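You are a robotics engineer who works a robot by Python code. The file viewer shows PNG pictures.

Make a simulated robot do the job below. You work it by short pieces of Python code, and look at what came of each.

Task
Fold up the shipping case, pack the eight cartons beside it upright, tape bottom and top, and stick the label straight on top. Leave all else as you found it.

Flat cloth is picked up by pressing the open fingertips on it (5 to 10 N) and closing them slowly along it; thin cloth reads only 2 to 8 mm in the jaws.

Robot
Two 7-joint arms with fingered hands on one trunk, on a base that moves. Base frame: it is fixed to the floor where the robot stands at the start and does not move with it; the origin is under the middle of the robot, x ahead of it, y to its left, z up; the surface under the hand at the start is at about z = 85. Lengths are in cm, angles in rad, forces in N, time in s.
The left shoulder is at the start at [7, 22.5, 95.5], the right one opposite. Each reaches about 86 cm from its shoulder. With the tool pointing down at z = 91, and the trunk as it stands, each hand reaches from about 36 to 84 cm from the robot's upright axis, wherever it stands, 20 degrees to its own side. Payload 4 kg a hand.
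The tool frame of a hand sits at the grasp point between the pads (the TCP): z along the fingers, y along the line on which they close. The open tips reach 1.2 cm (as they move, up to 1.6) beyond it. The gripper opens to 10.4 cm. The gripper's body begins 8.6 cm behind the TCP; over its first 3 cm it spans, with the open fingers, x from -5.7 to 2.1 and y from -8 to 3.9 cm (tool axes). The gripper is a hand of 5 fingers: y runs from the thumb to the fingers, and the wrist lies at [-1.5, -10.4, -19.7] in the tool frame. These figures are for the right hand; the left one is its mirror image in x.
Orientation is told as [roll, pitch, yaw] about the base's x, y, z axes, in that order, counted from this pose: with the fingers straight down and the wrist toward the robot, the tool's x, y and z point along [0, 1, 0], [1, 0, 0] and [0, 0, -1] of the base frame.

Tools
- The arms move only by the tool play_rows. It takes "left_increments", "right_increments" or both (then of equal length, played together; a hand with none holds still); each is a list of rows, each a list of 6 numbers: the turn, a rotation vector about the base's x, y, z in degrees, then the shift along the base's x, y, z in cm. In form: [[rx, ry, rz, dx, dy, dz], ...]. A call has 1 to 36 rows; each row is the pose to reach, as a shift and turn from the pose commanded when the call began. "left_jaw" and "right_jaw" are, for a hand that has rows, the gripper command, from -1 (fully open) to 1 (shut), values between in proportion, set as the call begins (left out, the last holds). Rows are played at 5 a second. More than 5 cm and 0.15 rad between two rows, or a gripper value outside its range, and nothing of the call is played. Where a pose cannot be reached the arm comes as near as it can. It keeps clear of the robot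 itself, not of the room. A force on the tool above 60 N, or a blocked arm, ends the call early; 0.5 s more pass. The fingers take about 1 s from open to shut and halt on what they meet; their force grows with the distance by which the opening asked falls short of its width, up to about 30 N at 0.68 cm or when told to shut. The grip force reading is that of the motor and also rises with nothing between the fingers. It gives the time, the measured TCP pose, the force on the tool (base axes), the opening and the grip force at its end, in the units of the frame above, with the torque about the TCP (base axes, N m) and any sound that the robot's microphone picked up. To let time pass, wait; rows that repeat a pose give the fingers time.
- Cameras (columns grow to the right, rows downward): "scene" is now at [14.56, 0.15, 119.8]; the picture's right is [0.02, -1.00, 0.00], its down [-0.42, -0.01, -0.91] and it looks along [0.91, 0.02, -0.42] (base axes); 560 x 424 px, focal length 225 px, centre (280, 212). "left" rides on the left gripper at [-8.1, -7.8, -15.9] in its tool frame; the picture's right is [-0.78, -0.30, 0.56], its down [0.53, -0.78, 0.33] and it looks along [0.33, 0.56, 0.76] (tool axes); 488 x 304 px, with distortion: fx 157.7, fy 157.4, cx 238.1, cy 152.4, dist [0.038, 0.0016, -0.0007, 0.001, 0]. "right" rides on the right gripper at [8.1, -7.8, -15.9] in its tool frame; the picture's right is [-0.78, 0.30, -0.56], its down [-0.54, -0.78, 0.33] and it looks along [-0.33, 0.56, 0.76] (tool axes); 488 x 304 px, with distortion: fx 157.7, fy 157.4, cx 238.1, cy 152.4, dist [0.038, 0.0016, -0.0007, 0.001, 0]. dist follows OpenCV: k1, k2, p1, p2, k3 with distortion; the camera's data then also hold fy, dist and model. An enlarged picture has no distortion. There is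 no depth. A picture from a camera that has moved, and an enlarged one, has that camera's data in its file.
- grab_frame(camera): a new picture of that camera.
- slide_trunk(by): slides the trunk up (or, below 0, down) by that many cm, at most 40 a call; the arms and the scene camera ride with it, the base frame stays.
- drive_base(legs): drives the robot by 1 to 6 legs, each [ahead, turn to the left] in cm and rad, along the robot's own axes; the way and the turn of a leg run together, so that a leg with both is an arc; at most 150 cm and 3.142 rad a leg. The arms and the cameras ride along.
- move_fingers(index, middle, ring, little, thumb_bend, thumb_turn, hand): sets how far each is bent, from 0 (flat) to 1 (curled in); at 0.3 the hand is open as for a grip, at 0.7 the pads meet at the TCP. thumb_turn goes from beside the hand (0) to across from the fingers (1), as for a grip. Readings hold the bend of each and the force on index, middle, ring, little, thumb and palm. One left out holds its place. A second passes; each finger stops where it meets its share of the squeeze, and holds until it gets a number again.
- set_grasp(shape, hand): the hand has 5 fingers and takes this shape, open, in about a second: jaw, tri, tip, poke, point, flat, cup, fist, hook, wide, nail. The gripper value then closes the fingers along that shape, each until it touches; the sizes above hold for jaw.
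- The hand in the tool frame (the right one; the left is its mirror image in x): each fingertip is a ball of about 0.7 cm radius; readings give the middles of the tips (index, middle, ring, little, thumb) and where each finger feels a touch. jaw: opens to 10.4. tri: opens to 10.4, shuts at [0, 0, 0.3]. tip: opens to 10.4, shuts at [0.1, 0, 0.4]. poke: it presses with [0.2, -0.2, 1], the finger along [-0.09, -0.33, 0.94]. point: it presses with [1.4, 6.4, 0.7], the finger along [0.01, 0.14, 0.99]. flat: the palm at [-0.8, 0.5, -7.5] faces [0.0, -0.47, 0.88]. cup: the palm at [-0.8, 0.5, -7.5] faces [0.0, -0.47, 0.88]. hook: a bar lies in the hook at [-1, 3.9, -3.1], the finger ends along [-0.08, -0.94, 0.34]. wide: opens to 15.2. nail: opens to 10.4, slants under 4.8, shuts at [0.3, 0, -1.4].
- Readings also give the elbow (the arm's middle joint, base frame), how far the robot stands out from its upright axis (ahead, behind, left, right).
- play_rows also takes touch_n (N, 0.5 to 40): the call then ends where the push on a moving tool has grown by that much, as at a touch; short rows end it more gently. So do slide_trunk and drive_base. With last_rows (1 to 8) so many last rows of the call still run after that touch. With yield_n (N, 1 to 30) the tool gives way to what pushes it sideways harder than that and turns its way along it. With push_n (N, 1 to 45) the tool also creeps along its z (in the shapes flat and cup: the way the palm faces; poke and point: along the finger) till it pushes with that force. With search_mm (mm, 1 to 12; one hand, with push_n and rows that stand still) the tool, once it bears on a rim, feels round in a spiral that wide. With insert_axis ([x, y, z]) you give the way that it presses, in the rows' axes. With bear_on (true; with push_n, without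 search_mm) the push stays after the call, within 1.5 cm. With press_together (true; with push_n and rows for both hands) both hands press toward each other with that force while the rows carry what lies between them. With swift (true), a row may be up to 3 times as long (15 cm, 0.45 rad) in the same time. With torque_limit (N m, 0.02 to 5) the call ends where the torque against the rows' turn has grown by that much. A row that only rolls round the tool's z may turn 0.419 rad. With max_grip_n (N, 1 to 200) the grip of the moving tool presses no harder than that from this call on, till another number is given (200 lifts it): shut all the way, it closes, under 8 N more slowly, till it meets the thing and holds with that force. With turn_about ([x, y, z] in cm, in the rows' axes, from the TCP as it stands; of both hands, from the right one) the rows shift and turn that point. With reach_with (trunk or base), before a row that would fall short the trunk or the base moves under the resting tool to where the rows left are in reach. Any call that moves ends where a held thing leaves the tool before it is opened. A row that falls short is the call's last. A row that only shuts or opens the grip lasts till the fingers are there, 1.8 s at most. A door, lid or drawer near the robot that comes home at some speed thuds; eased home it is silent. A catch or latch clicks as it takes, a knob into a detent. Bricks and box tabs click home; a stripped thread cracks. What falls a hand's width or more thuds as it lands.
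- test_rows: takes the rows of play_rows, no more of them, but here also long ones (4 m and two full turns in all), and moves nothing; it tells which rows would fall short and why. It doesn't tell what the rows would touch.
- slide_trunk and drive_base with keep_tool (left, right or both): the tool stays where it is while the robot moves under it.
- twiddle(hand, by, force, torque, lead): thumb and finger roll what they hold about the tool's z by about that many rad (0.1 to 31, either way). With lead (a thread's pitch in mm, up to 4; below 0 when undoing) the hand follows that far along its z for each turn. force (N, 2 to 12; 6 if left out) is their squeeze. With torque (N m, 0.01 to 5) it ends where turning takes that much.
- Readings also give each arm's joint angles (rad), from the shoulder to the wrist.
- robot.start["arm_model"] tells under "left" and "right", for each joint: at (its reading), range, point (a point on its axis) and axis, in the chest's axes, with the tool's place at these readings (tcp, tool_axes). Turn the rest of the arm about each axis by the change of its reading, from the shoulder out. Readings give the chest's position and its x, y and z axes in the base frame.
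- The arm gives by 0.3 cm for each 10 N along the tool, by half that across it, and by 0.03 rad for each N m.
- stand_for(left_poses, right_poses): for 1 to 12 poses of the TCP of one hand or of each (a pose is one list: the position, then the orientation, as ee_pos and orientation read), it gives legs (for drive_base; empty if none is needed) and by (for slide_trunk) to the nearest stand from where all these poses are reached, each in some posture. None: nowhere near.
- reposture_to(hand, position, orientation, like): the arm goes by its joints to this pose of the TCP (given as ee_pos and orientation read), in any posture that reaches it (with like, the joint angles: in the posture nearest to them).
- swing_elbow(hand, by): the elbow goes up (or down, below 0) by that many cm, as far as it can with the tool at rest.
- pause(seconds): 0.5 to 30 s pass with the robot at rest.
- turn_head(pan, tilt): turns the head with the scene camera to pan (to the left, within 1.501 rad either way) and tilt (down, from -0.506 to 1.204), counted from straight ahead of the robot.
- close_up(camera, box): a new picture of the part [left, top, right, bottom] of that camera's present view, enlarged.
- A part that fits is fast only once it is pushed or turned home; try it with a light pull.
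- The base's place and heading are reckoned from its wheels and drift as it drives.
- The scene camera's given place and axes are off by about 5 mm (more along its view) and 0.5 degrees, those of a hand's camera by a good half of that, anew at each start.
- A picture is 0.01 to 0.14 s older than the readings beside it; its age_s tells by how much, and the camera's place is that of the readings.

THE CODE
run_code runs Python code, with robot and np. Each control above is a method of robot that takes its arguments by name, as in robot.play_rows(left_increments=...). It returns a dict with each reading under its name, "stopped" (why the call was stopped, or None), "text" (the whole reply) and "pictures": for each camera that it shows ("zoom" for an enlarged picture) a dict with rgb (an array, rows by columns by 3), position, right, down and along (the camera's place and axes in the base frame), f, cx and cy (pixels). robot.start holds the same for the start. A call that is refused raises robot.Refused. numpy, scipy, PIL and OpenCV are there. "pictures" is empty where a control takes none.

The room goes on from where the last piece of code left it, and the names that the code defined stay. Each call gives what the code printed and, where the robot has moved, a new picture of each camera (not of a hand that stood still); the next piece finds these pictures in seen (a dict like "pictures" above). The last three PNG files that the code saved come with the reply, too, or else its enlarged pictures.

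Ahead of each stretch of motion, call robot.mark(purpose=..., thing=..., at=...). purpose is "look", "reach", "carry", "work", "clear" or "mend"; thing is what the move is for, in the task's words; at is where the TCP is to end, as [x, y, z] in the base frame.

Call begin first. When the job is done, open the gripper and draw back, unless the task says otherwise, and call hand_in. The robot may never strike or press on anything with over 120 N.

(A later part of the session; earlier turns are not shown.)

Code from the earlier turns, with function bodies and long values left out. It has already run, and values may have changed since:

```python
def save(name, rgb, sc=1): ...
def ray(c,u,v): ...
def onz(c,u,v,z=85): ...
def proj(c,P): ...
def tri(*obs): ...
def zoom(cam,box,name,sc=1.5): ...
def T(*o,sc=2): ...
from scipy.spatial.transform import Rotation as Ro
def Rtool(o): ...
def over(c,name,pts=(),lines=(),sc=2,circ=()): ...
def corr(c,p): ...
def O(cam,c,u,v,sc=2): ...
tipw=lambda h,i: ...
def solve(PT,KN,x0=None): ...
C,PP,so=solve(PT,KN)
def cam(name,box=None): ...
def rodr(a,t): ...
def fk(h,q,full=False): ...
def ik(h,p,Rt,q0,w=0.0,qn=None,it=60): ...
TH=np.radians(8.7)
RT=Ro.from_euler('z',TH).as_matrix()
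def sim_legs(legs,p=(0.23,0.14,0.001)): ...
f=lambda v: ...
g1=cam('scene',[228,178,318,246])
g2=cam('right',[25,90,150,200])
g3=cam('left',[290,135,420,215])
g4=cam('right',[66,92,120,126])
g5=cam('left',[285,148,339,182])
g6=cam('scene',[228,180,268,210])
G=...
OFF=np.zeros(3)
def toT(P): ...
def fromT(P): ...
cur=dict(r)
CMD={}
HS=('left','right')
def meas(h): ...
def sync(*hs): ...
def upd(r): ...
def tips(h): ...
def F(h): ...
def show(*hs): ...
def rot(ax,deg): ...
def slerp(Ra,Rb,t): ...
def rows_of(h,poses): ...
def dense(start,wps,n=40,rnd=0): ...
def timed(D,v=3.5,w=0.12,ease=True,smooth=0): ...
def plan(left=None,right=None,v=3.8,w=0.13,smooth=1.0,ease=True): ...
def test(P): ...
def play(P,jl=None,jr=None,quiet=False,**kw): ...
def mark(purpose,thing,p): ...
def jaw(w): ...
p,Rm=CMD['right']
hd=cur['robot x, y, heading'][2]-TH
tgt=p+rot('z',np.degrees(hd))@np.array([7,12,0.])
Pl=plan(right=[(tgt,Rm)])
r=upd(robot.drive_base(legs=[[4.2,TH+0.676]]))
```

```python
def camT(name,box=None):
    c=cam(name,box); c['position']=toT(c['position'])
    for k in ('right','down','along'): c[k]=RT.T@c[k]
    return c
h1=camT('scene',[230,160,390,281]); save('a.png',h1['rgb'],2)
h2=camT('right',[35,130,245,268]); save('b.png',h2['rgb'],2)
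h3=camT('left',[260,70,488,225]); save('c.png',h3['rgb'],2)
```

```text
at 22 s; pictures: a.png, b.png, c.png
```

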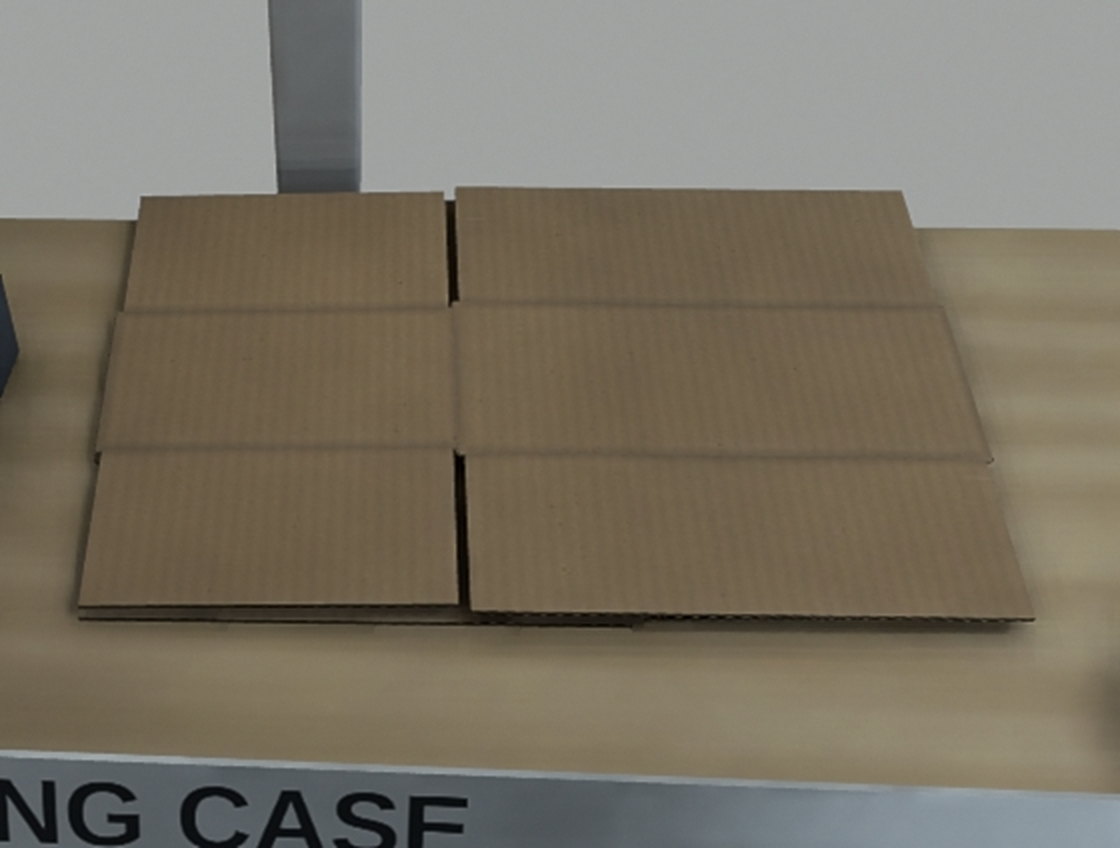

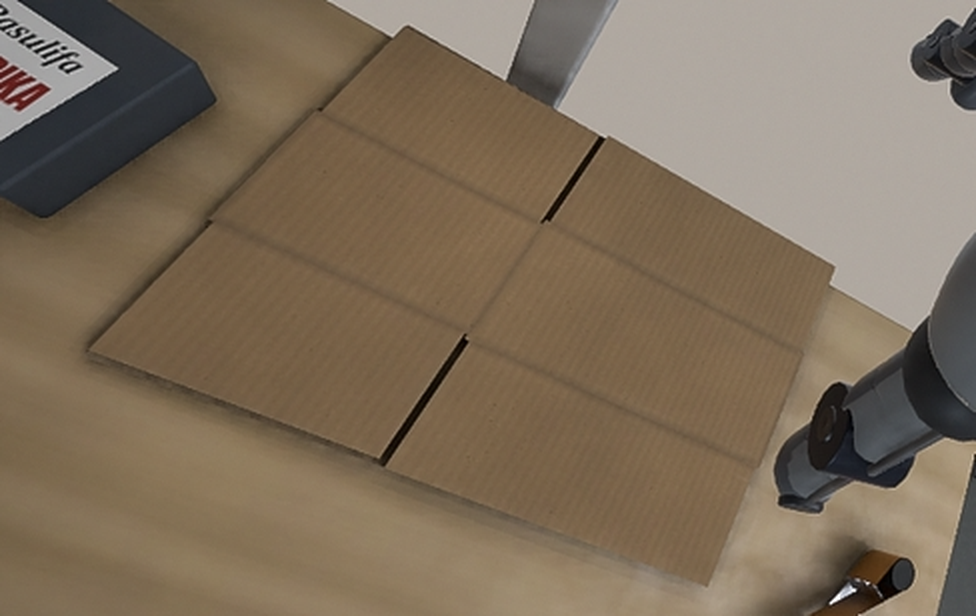

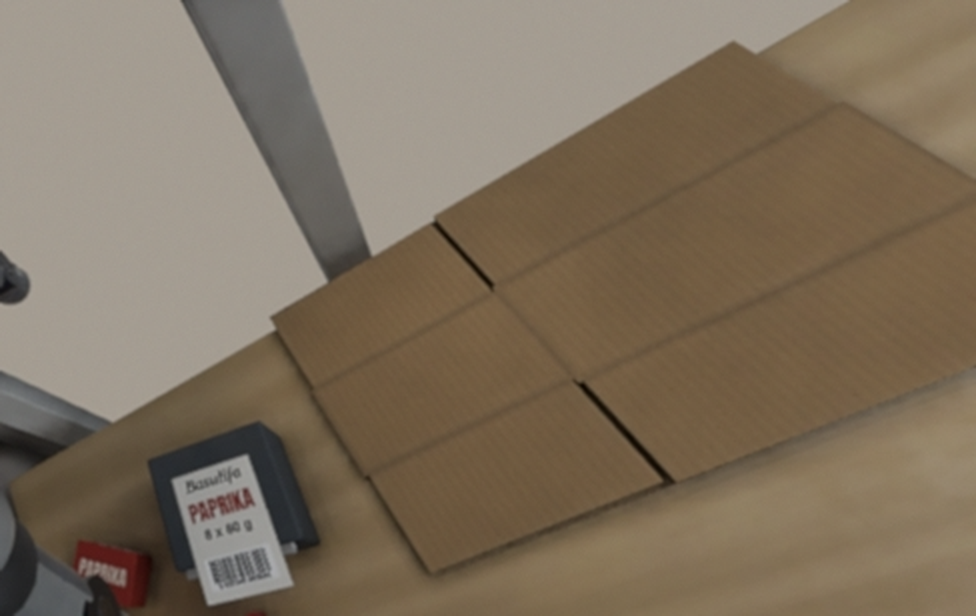

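```python
Q={'farL':[(h1,140,196),(h2,407,26),(h3,271,316)],
'farR':[(h1,902,191),(h2,835,267),(h3,733,41)],
'nearL':[(h1,78,605),(h2,89,349),(h3,431,572)],
'nearR':[(h1,1033,619),(h2,709,586)],
'slotfar':[(h1,454,304),(h2,545,222),(h3,493,289)],
'slotnear':[(h1,459,452),(h2,466,336),(h3,581,382)],
'cLfar':[(h1,117,312),(h2,317,109),(h3,312,390)],
'cLnear':[(h1,96,452),(h2,207,219),(h3,365,477)],
'cRfar':[(h1,943,306),(h2,803,352),(h3,840,102)],
'cRnear':[(h1,993,461),(h2,758,468)]}
A_=[];B_=[]
for k,v in Q.items():
    P,e=T(*v); old=rot('z',-8.7)@PP[k]; print(k,P,e,P-old); A_.append(P[:2]);B_.append(old[:2])
A_=np.array(A_);B_=np.array(B_)
a=A_-A_.mean(0);b=B_-B_.mean(0); ang=np.arctan2((b[:,0]*a[:,1]-b[:,1]*a[:,0]).sum(),(a*b).sum()); print(np.degrees(ang),A_.mean(0)-B_.mean(0))
print(onz(h1,78/2,619/2),onz(h1,632/2,628/2))
```

```text
farL [94.93  1.38 85.68] [0.19, 0.03, 0.16] [-0.09  0.29 -0.2 ]
farR [ 95.46 -41.92  86.46] [0.07, 0.08, 0.05] [-0.09  0.27 -0.01]
nearL [67.25  1.18 85.63] [0.0, 0.05, 0.05] [-0.25  0.13 -0.21]
nearR [ 67.38 -42.4   86.06] [0.01, 0.01] [ 0.1  -0.2  -0.52]
slotfar [ 86.16 -16.33  86.27] [0.07, 0.03, 0.06] [-0.21  0.25 -0.18]
slotnear [ 76.05 -16.44  86.41] [0.05, 0.22, 0.19] [-0.13  0.17 -0.22]
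cLfar [85.78  1.69 85.62] [0.05, 0.07, 0.09] [-0.19  0.24 -0.23]
cLnear [76.22  1.65 85.59] [0.07, 0.05, 0.03] [-0.31  0.22 -0.1 ]
cRfar [ 86.66 -42.33  86.26] [0.12, 0.14, 0.08] [ 0.21  0.26 -0.23]
cRnear [ 76.36 -42.58  86.12] [0.11, 0.11] [ 0.02  0.11 -0.25]
0.4138693099356359 [-0.09  0.17]
[66.89  1.22 85.  ] [ 67.08 -24.37  85.  ]
at 22 s; pictures: none, as the robot has not moved
```

```python
mark('reach','shipping case',[76,2,97])
upd(robot.set_grasp(shape='flat',hand='left')); upd(robot.set_grasp(shape='flat',hand='right'))
for h in HS: print(cur[h+'_fingertips'],cur[h+'_bend'])
ft=np.array([0,.88,.47]);ft/=np.linalg.norm(ft);nt=np.array([0,-ft[2],ft[1]])
Bp=np.array([[1,0,0],ft,nt]).T
print(np.array(cur['right_fingertips'])@Bp, np.array([-.8,.5,-7.5])@Bp, np.array([-1.5,-10.4,-19.7])@Bp)
print('disp',onz(h2,216/2,100/2),onz(h2,45/2,218/2),onz(h3,319/2,544/2),onz(h2,196/2,62/2,92.6),onz(h3,262/2,423/2,92.6))
z=camT('right',[150,60,488,304]); save('a.png',z['rgb'],2)
z=camT('scene',[90,0,430,130]); save('b.png',z['rgb'],2)
```

```text
[[-1.06, 9.23, -1.96], [0.92, 10.61, -2.04], [3.24, 9.74, -2.41], [5.37, 7.45, -3.32], [-4.08, 5.57, -4.73]] [0.03, 0.01, 0.0, 0.02, 0.32, 0.0]
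[[1.08, 9.16, -1.77], [-1.1, 10.12, -1.4], [-3.24, 9.52, -2.03], [-5.25, 7.21, -3.1], [4.77, 5.2, -4.47]] [0.04, 0.04, 0.03, 0.06, 0.34, 0.14]
[[ 1.08  7.25 -5.88]
 [-1.1   8.27 -6.  ]
 [-3.24  7.44 -6.28]
 [-5.25  4.9  -6.13]
 [ 4.77  2.48 -6.39]] [-0.8  -3.09 -6.85] [ -1.5  -18.45 -12.48]
disp [83.33  6.83 85.  ] [72.65  8.28 85.  ] [72.61  8.36 85.  ] [83.26  6.68 92.6 ] [82.83  6.55 92.6 ]
at 24 s; pictures: scene, right, left, a.png, b.png
```

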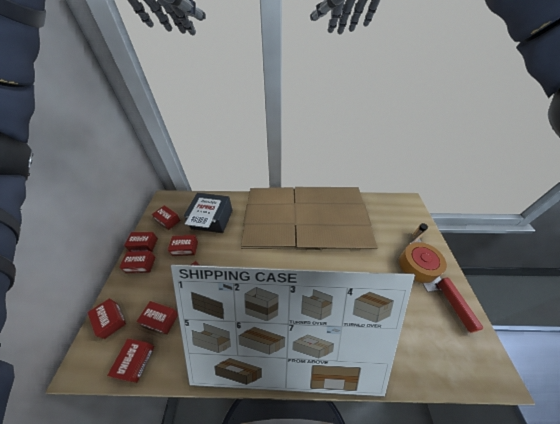

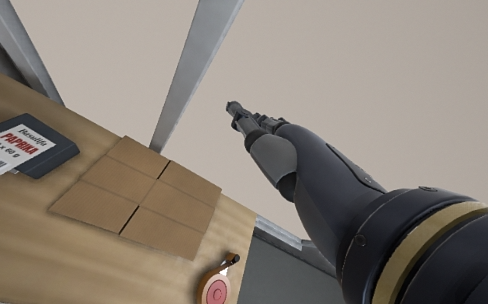

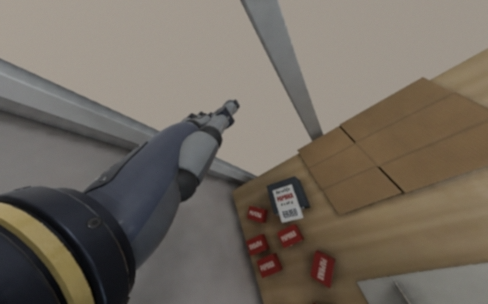

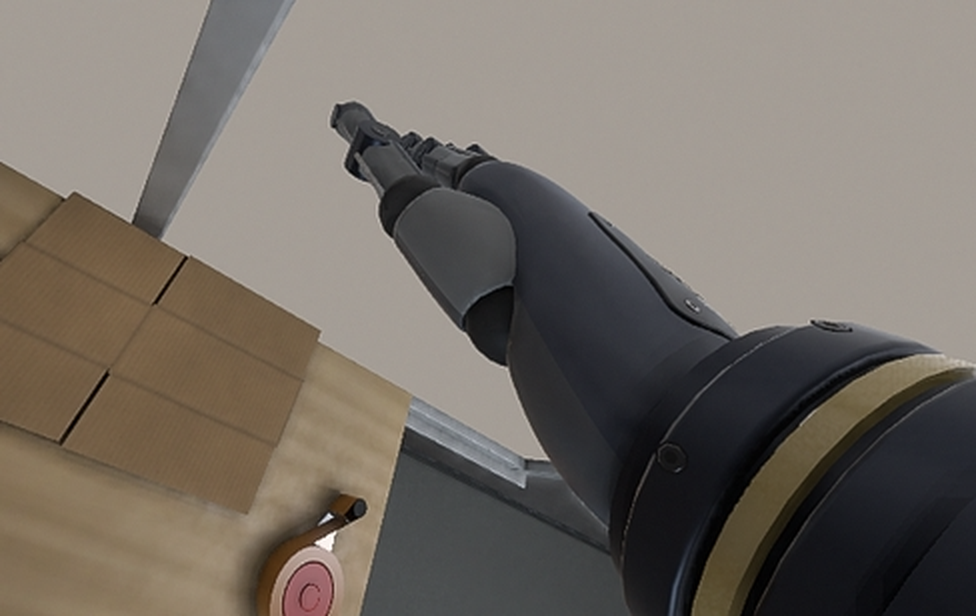

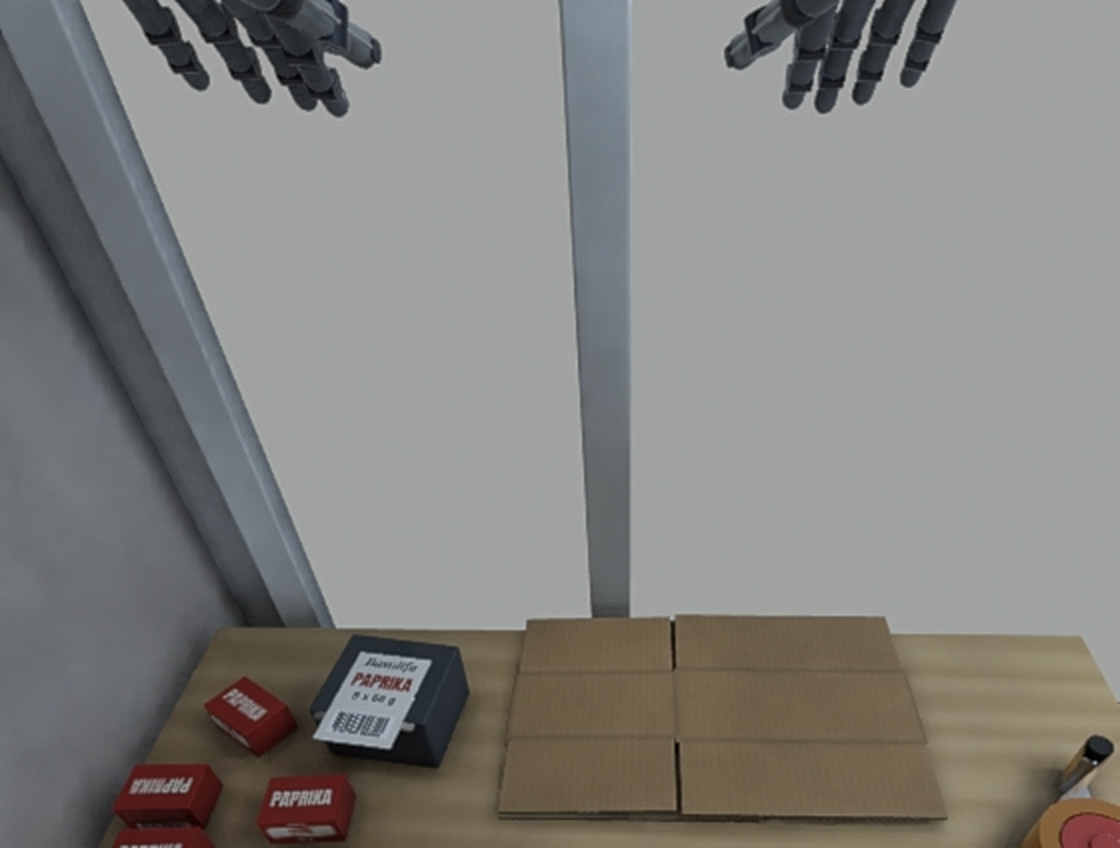

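```python
SG={'left':1,'right':-1}
MID={'left':np.array([0.92,10.61,-2.04]),'right':np.array([-0.92,10.61,-2.04])}
def Rfn(f,n):
    f=np.array(f,float);f/=np.linalg.norm(f);n=np.array(n,float);n-=f*(n@f);n/=np.linalg.norm(n)
    return np.array([np.cross(f,n),f,n]).T@Bp.T
def Rflat(h,phi,lean=0):
    # fingers down, palm to the middle; phi: fingers forward; lean: wrist outward
    return rot('y',-phi)@rot('x',-SG[h]*lean)@Rfn([0,0,-1],[0,-SG[h],0])
def at(pt,Rm,loc): return (np.array(pt,float)-Rm@np.array(loc,float),Rm)
def chest():
    return toT(cur['chest position']), RT.T@np.array(cur['chest axes']).T
def predict(P,dz=0,verbose=True,step=3):
    c,Rc=chest(); c=c+[0,0,dz]; out={}
    for h in P:
        q=np.array(cur[h+'_joint angles']);L_=[]
        for i,(p,Rm) in enumerate(P[h]):
            q,e,er,J=ik(h,Rc.T@(p-c),Rc.T@Rm,q)
            J=J@Rc.T+c; cl=min(cardclear(J[1],J[3])-6.5,cardclear(J[3],J[5])-5.5)
            L_.append((q,e,J,cl))
            if verbose and (i%step==step-1 or i==len(P[h])-1): print(h[0],i,'e%.1f'%e,'el',J[3],'wr',J[5],'card %.1f'%cl,q)
        out[h]=L_
    return out
CARD=np.array([[46.9+(i/8)*(-0.7)-j/6*15,7.3-i/8*42,111.8-j/6*26.8] for i in range(9) for j in range(7)])
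CARD=np.vstack([CARD,[[46.9-0.7*t,7.3-42*t,111.8] for t in np.linspace(0,1,43)]])
def cardclear(a,b):
    d=b-a;t=np.clip((CARD-a)@d/(d@d),0,1);return np.linalg.norm(a+t[:,None]*d-CARD,axis=1).min()
RL=Rflat('left',18);RR=Rflat('right',18)
Pl=plan(left=[at([82,2.5,106],RL,MID['left']),at([82,3.0,96],RL,MID['left'])],right=[at([82,-43,106],RR,MID['right']),at([82,-43.8,96],RR,MID['right'])])
print(len(Pl['left']),test(Pl)); _=predict(Pl)
```

```text
17 every row is in reach
l 2 e0.0 el [ 50.38  22.66 129.46] wr [ 64.59   7.15 152.33] card 14.7 [ 1.59  0.46 -0.73  1.45  1.   -2.    0.96]
l 5 e0.0 el [ 50.92  21.4  125.63] wr [ 68.06   7.42 147.45] card 11.9 [ 1.46  0.41 -0.67  1.39  1.   -1.98  1.28]
l 8 e0.0 el [ 50.82  20.21 121.34] wr [ 70.73   7.92 141.79] card 8.8 [ 1.32  0.37 -0.6   1.36  1.   -1.92  1.59]
l 11 e0.0 el [ 50.03  18.85 116.8 ] wr [ 72.5    8.24 135.44] card 5.6 [ 1.17  0.32 -0.52  1.34  0.98 -1.82  1.88]
l 14 e0.0 el [ 47.86  18.24 111.7 ] wr [ 73.14   8.41 126.86] card 3.7 [ 0.99  0.3  -0.48  1.34  0.95 -1.67  2.01]
l 16 e0.0 el [ 46.24  18.44 109.29] wr [ 73.14   8.68 121.4 ] card 4.2 [ 0.9   0.31 -0.49  1.32  0.92 -1.57  1.96]
r 2 e0.0 el [ 51.37 -47.4  135.23] wr [ 69.79 -28.65 151.79] card 16.5 [ 1.79  0.42 -1.13  1.22 -1.92  1.72 -2.13]
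r 5 e0.0 el [ 50.73 -50.65 131.24] wr [ 71.82 -34.2  147.04] card 15.4 [ 1.66  0.52 -1.07  1.25 -1.86  1.71 -1.85]
r 8 e0.0 el [ 49.22 -53.78 127.14] wr [ 73.05 -39.97 141.52] card 14.8 [ 1.52  0.63 -1.    1.28 -1.79  1.65 -1.59]
r 11 e0.0 el [ 46.94 -56.52 123.24] wr [ 73.37 -45.57 135.34] card 14.7 [ 1.36  0.73 -0.93  1.29 -1.7   1.56 -1.35]
r 14 e0.0 el [ 44.45 -58.19 119.21] wr [ 73.14 -49.04 126.87] card 14.8 [ 1.17  0.79 -0.89  1.29 -1.66  1.41 -1.25]
r 16 e0.0 el [ 43.62 -58.15 117.1 ] wr [ 73.14 -49.47 121.41] card 14.4 [ 1.08  0.79 -0.91  1.27 -1.67  1.31 -1.31]
at 24 s; pictures: scene
```

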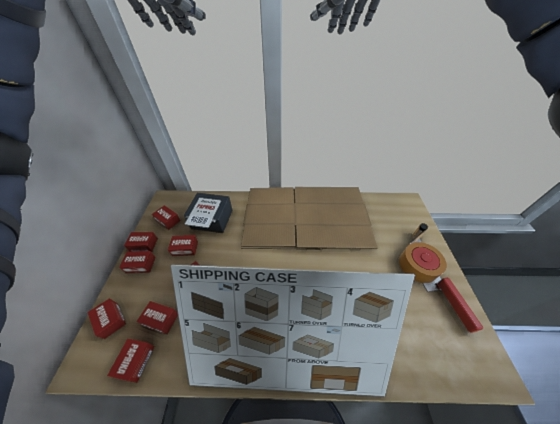

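```python
Pl=plan(left=[at([82,2.5,104],RL,MID['left'])],right=[at([82,-43,104],RR,MID['right'])])
mark('reach','shipping case',Pl['left'][-1][0]); play(Pl)
print(cur['left_fingertips'],cur['right_fingertips'],cur['chest position'])
```

```text
l p [ 80.15  -4.54 112.3 ] err [-0.13 -0.24  0.03] 0.3deg F [-0.57 -0.42  0.  ] w 0.0 ff [0.0, 0.0, 0.0, 0.0, 0.0, 0.0] el [ 48.65  23.29 117.87] q [1.215, 0.49, -0.873, 1.339, 1.297, -1.475, 2.149]
r p [ 80.07 -36.43 112.27] err [-0.21 -0.23 -0.  ] 0.1deg F [ 0.59  0.52 -0.7 ] w 0.0 ff [0.1, 0.0, 0.0, 0.0, 0.1, 0.1] el [ 44.66 -58.47 120.25] q [1.225, 0.799, -0.902, 1.312, -1.635, 1.447, -1.218]
[[-1.06, 9.23, -1.96], [0.92, 10.61, -2.04], [3.22, 9.71, -2.41], [5.49, 7.41, -3.35], [-4.15, 5.68, -4.69]] [[1.11, 9.66, -2.54], [-1.03, 10.53, -2.02], [-3.29, 9.77, -2.37], [-5.44, 7.28, -3.29], [3.98, 5.61, -4.64]] [15.66, -11.65, 127.22]
at 28 s; pictures: scene, right, left
```

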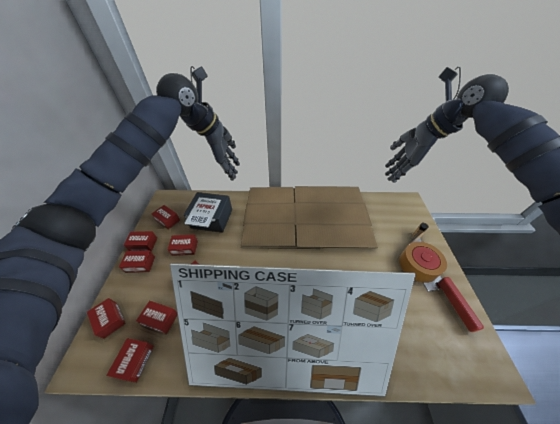

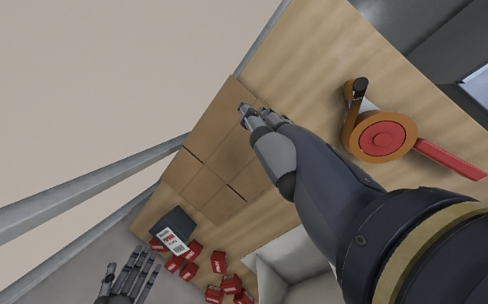

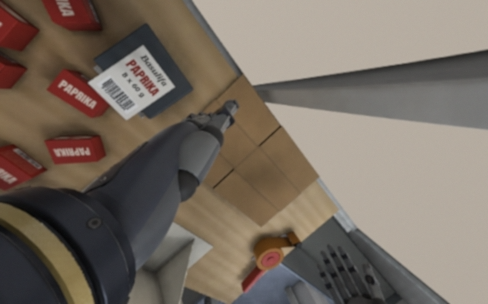

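```python
MID['right']=np.array([-1.03,10.53,-2.02])
Pl=plan(left=[at([82.2,3.0,97],RL,MID['left']),at([82.2,3.1,87],RL,MID['left'])],right=[at([82.4,-43.8,97],RR,MID['right']),at([82.4,-43.9,87],RR,MID['right'])],v=3)
_=predict(Pl,step=4)
mark('reach','shipping case',Pl['left'][-1][0]); play(Pl)
print(tips('left'),tips('right'))
z=camT('scene',[200,150,400,290]); save('a.png',z['rgb'],2)
```

```text
l 3 e0.0 el [ 46.6   23.49 113.72] wr [ 73.34   8.71 119.38] card 8.6 [ 1.06  0.49 -0.91  1.29  1.24 -1.3   2.06]
l 6 e0.0 el [ 45.56  22.63 111.07] wr [ 73.34   8.78 112.4 ] card 7.6 [ 0.97  0.47 -0.94  1.2   1.21 -1.18  1.98]
r 3 e0.0 el [ 43.82 -57.68 116.4 ] wr [ 73.66 -49.56 119.37] card 13.9 [ 1.07  0.77 -0.93  1.22 -1.67  1.28 -1.35]
r 6 e0.0 el [ 43.42 -56.6  113.78] wr [ 73.67 -49.63 112.39] card 12.9 [ 0.98  0.73 -0.95  1.13 -1.68  1.16 -1.44]
l p [80.42 -3.84 95.54] err [-0.06 -0.14  0.27] 0.2deg F [-0.23 -0.17  0.  ] w 0.0 ff [0.0, 0.0, 0.0, 0.0, 0.0, 0.0] el [ 45.52  22.45 111.4 ] q [0.956, 0.464, -0.92, 1.206, 1.196, -1.187, 1.977]
r p [ 80.42 -37.36  95.06] err [-0.38 -0.21 -0.19] 0.1deg F [0.52 0.73 0.4 ] w 0.0 ff [0.1, 0.0, 0.1, 0.1, 0.1, 0.0] el [ 43.   -56.9  113.97] q [0.96, 0.742, -0.949, 1.145, -1.674, 1.145, -1.438]
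[[83.66  2.22 88.98]
 [82.14  2.94 87.25]
 [79.65  2.84 87.46]
 [76.73  2.59 89.12]
 [85.24  2.97 94.14]] [[ 83.86 -44.13  88.51]
 [ 82.03 -44.09  86.8 ]
 [ 79.63 -44.05  86.9 ]
 [ 76.77 -43.69  88.73]
 [ 85.07 -44.1   93.66]]
at 30 s; pictures: scene, right, left, a.png
```

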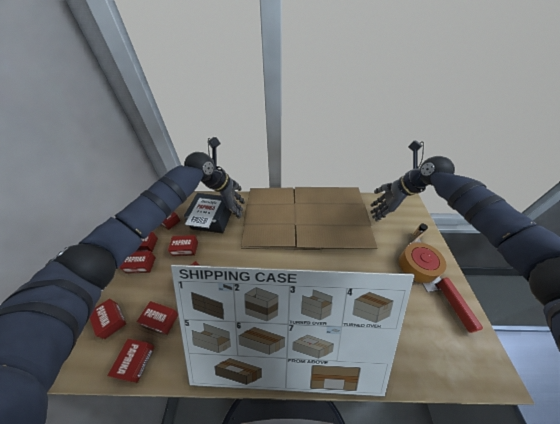

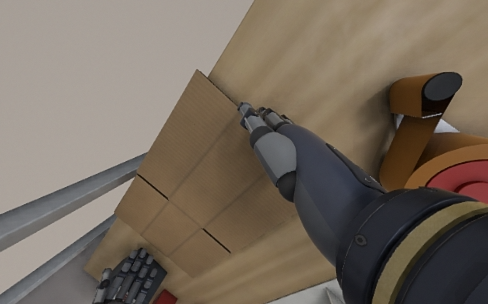

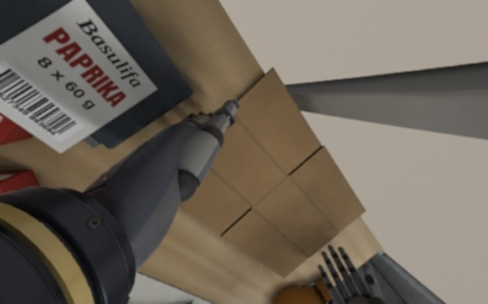

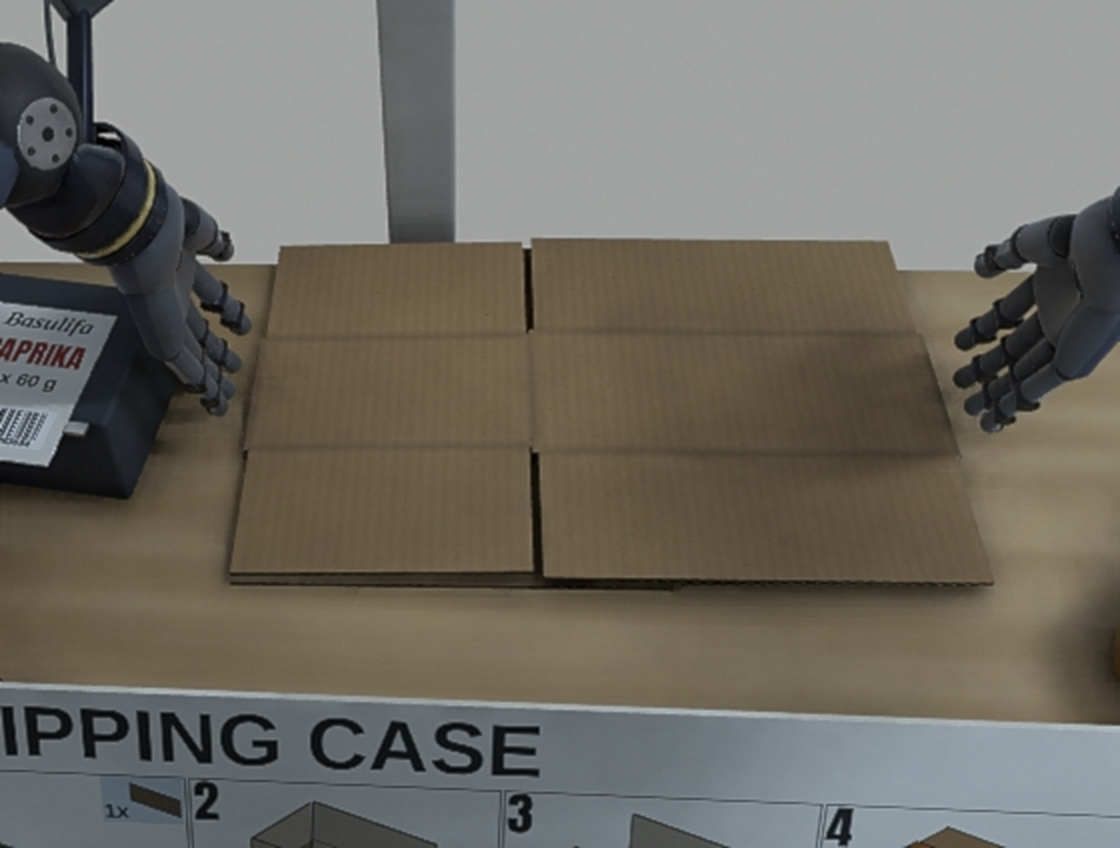

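```python
def lin(h,d,n,Rd=None):
    p,Rm=CMD[h]; d=np.array(d,float)
    return [(p+d*(i+1)/n,Rm if Rd is None else slerp(Rm,Rd@Rm,(i+1)/n)) for i in range(n)]
sync()
mark('reach','shipping case',CMD['left'][0]+[0,0,-1.6])
play({'left':lin('left',[0,0,-2.05],8),'right':lin('right',[0,0.3,-1.6],8)},touch_n=2.5)
print(tips('left')[1:3],tips('right')[1:3])
```

```text
STOP stopped in row 6 (left hand): the force on the tool changed by as much as was asked; the commanded pose now lies on the row's line, as far along as the tool got
l p [80.27 -3.78 94.06] err [0. 0. 0.] 0.0deg F [ 0.34 -1.06  1.3 ] w 0.0 ff [0.1, 1.1, 0.1, 0.0, 0.0, 0.1] el [ 45.17  22.58 110.81] q [0.937, 0.459, -0.922, 1.192, 1.187, -1.166, 1.963]
r p [ 80.59 -37.18  94.17] err [0. 0. 0.] 0.0deg F [ 1.12  0.03 -0.5 ] w 0.0 ff [0.0, 0.0, 0.0, 0.1, 0.1, 0.0] el [ 43.3  -56.84 113.49] q [0.953, 0.726, -0.955, 1.124, -1.679, 1.129, -1.447]
[[81.93  2.9  85.71]
 [79.51  2.95 86.02]] [[ 82.21 -43.82  85.77]
 [ 79.8  -43.86  86.01]]
at 32 s; pictures: scene, right, left
```

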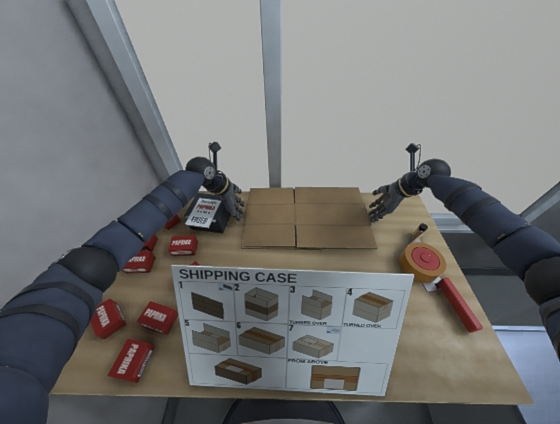

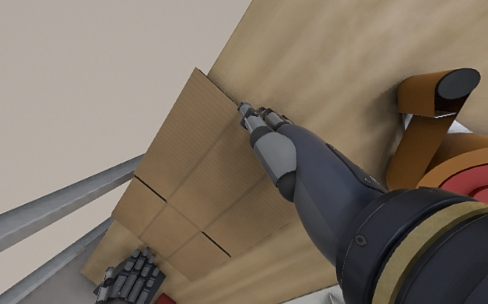

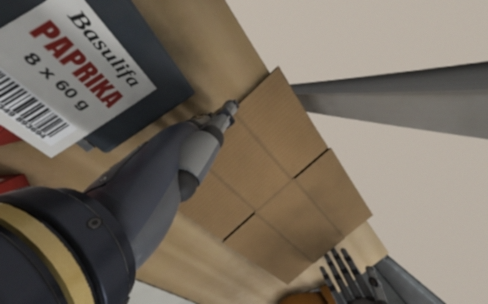

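```python
mark('work','shipping case',CMD['left'][0]+[0,-1.3,0])
Pl={'left':lin('left',[0,-1.3,0.08],4),'right':lin('right',[0,0.8,0.03],4)}
for h in HS: Pl[h]+= [Pl[h][-1]]*2
play(Pl)
print(tips('left')[1:3],tips('right')[1:3]); print(cur.get('left_touch'),cur.get('right_touch'))
z=camT('scene',[220,160,400,280]); save('a.png',z['rgb'],2)
```

```text
l p [80.36 -4.96 94.34] err [0.09 0.11 0.2 ] 0.3deg F [-0.96  2.98 -0.1 ] w 0.0 ff [0.1, 1.8, 0.2, 0.0, 0.0, 0.1] el [ 45.51  21.56 110.41] q [0.942, 0.435, -0.93, 1.189, 1.166, -1.166, 1.988]
r p [ 80.7  -36.33  94.29] err [0.11 0.05 0.09] 0.2deg F [-0.52 -1.44 -0.2 ] w 0.0 ff [0.0, 0.7, 0.8, 0.0, 0.0, 0.0] el [ 43.41 -56.38 113.87] q [0.956, 0.721, -0.962, 1.138, -1.691, 1.127, -1.422]
[[81.89  1.89 86.01]
 [79.49  1.83 86.2 ]] [[ 82.39 -43.26  86.03]
 [ 79.91 -43.15  86.16]]
[None, [1.11, 10.62, -1.45], None, None, None] [None, [-0.97, 10.44, -1.49], [-3.3, 9.61, -2.03], None, None]
at 33 s; pictures: scene, right, left, a.png
```

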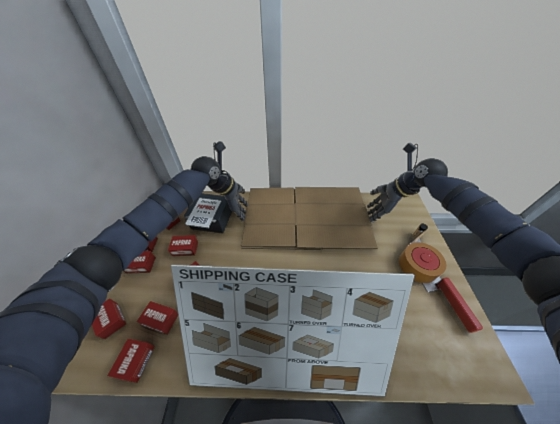

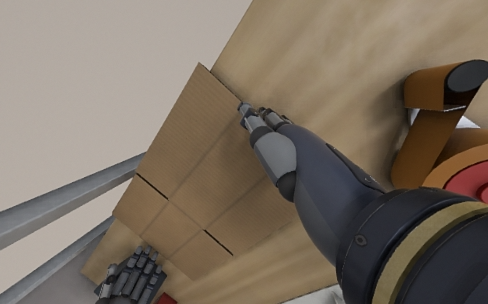

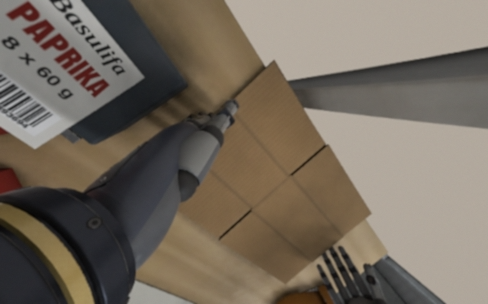

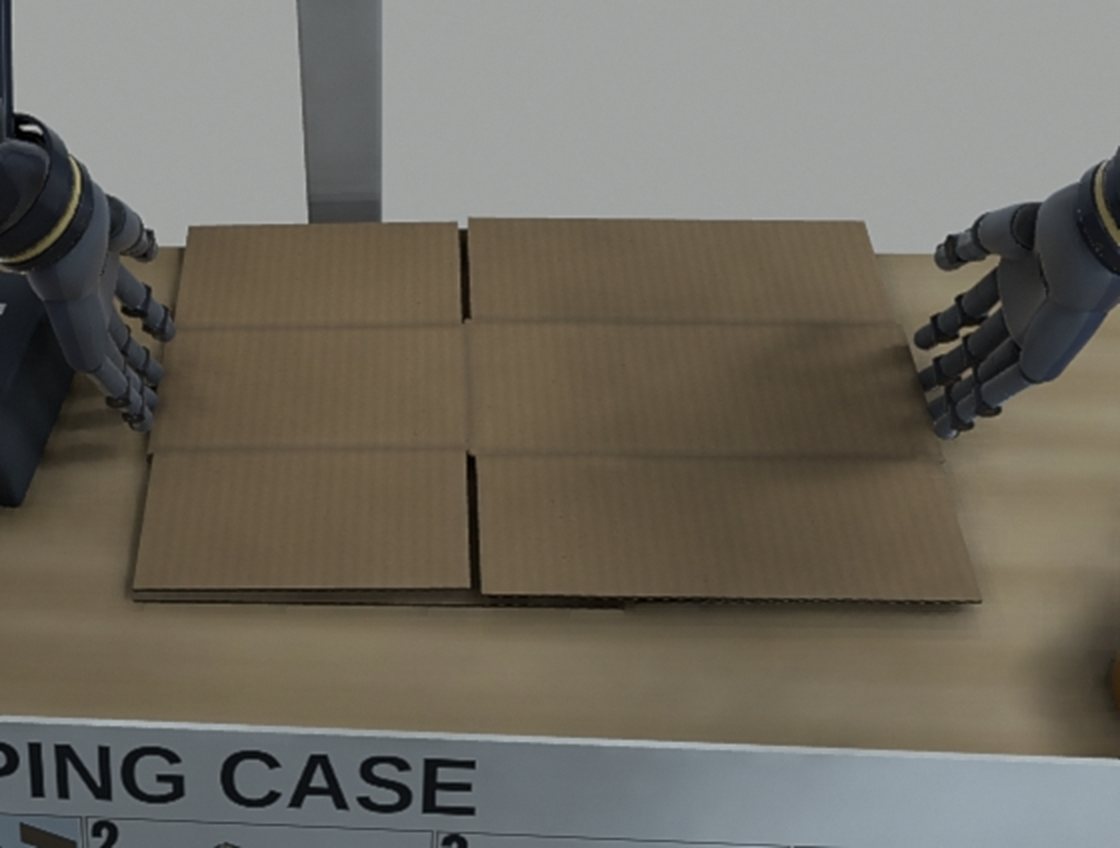

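```python
W_=18.05;L_=26.05
pR0=CMD['right'][0].copy(); pL0=CMD['left'][0].copy()
def arcR(th,ov=0.6,k=0.88):
    t=np.radians(th);t0=np.radians(2.5)
    return pR0+np.array([0,W_*(np.cos(t0)-np.cos(t))+ov,k*W_*(np.sin(t)-np.sin(t0))-0.1])
ths=[2.5,3.5,6,9,13,17,21,25,28,28,28]
Pl={'right':[(arcR(t,ov=min(0.6,0.4*(i+1))),RR) for i,t in enumerate(ths)],'left':[(pL0+[0,0,-0.2],CMD['left'][1])]*len(ths)}
mark('work','shipping case',Pl['right'][-1][0]); play(Pl)
print(tips('left')[1:3],tips('right')[1:3]); print(cur.get('left_touch'),cur.get('right_touch'))
z=camT('scene',[220,150,400,280]); save('a.png',z['rgb'],2)
```

```text
r p [ 80.62 -34.52 101.06] err [ 0.02 -0.84  0.2 ] 1.9deg F [ -0.65 -10.83   1.3 ] w 0.0 ff [0.0, 5.3, 5.7, 0.0, 0.0, 0.0] el [ 44.42 -56.94 116.31] q [1.061, 0.744, -0.972, 1.274, -1.733, 1.241, -1.255]
l p [80.48 -4.56 94.21] err [0.2  0.52 0.27] 1.6deg F [-0.42  9.17  2.9 ] w 0.0 ff [0.0, 7.2, 1.7, 0.1, 0.1, 0.1] el [ 45.66  21.7  110.77] q [0.949, 0.438, -0.939, 1.19, 1.147, -1.175, 1.998]
[[82.06  2.64 86.  ]
 [79.7   2.36 86.4 ]] [[ 82.12 -41.57  93.03]
 [ 79.73 -41.58  93.11]]
[None, [1.1, 10.76, -1.68], [3.39, 10.02, -2.01], None, None] [None, [-1.08, 10.43, -1.65], [-3.27, 9.66, -2.06], None, None]
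at 36 s; pictures: scene, right, left, a.png
```

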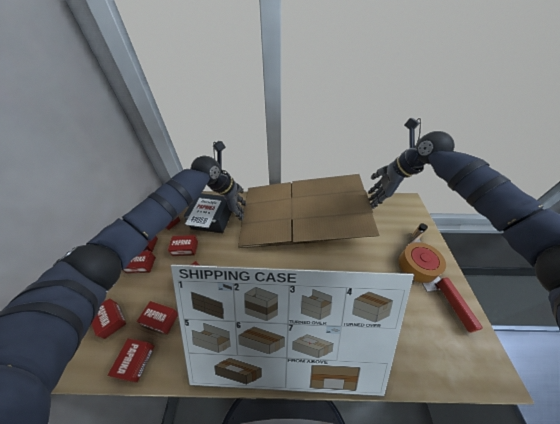

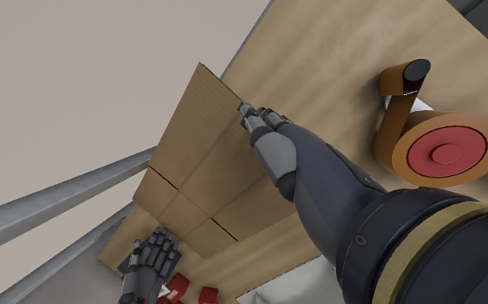

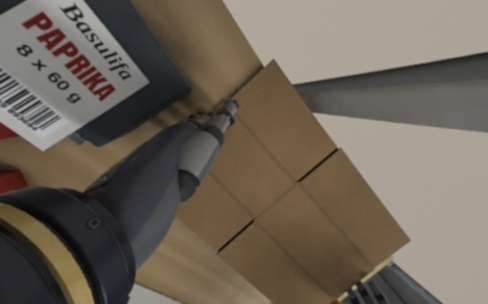

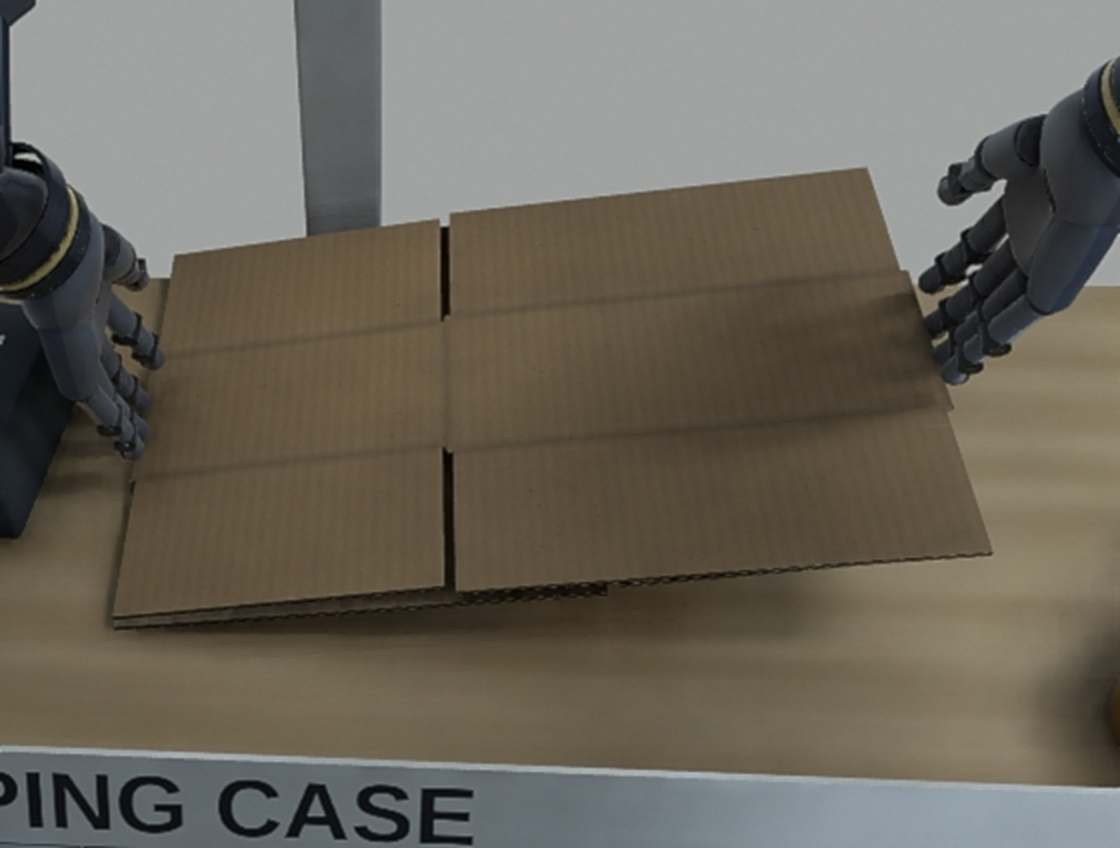

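```python
Pl={'right':lin('right',[0,1.6,0.1],4)}; Pl['right']+=[Pl['right'][-1]]*2
mark('work','shipping case',Pl['right'][-1][0]); play(Pl); show('left')
print(tips('left')[1:3],tips('right')[1:3]); print(cur.get('left_touch'),cur.get('right_touch'))
z=camT('scene',[220,150,400,280]); save('a.png',z['rgb'],2)
```

```text
r p [ 80.66 -33.11 101.28] err [ 0.07 -1.03  0.32] 2.8deg F [ -0.02 -15.98   1.8 ] w 0.0 ff [0.1, 7.6, 7.6, 0.0, 0.1, 0.0] el [ 44.93 -56.45 116.35] q [1.073, 0.723, -0.988, 1.29, -1.763, 1.244, -1.211]
l p [80.63 -4.26 94.3 ] err [0.36 0.82 0.36] 2.6deg F [ 1.12 12.58  7.3 ] w 0.0 ff [0.1, 11.1, 3.3, 0.0, 0.0, 0.0] el [ 45.61  21.67 111.05] q [0.955, 0.442, -0.944, 1.194, 1.133, -1.18, 2.005]
[[82.33  2.98 86.23]
 [79.89  3.01 86.49]] [[ 82.14 -40.48  93.18]
 [ 79.83 -40.3   93.38]]
[None, [1.07, 11.18, -1.86], [3.69, 10.58, -2.4], None, None] [None, [-1.07, 10.64, -1.66], [-3.3, 9.64, -2.08], None, None]
at 38 s; pictures: scene, right, a.png
```

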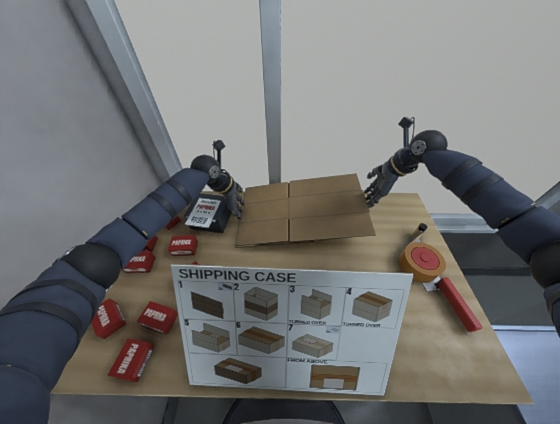

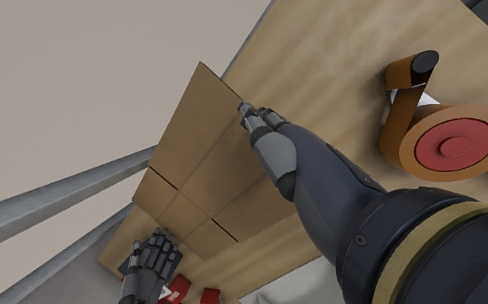

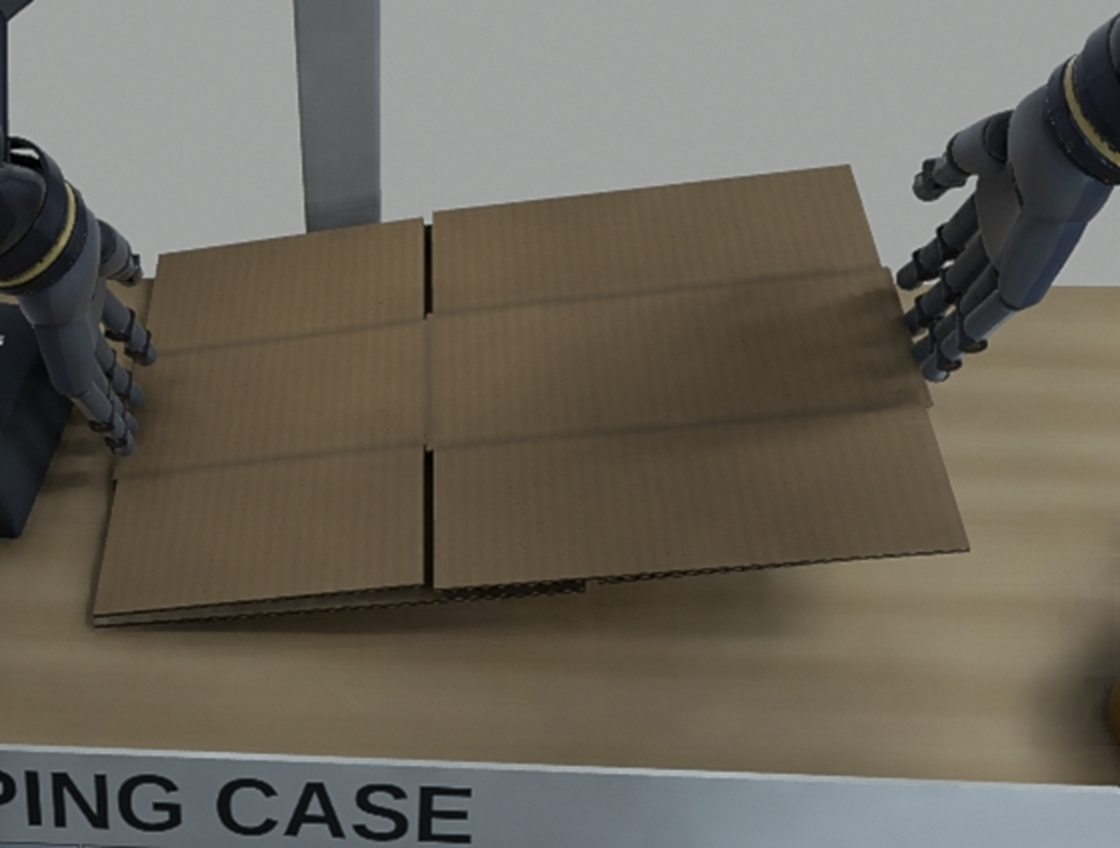

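```python
z=camT('scene',[228,222,288,256]); save('a.png',z['rgb'],2); ya=z
z=camT('scene',[278,222,338,256]); save('b.png',z['rgb'],2); yb=z
z=camT('right',[120,110,260,250]); save('c.png',z['rgb'],2)
print(cur['left_bend'],cur['right_bend'],cur['left_fingertips'],cur['right_fingertips'])
```

```text
[0.02, 0.0, 0.0, 0.02, 0.32, 0.0] [0.0, 0.0, 0.0, 0.02, 0.7, 0.0] [[-1.12, 9.31, -2.06], [0.98, 10.74, -2.01], [3.21, 9.88, -2.55], [5.45, 7.4, -3.4], [-4.15, 5.68, -4.69]] [[1.23, 9.62, -2.55], [-1.14, 10.78, -2.13], [-3.27, 9.91, -2.43], [-5.51, 7.4, -3.31], [3.98, 5.61, -4.64]]
at 38 s; pictures: a.png, b.png, c.png
```

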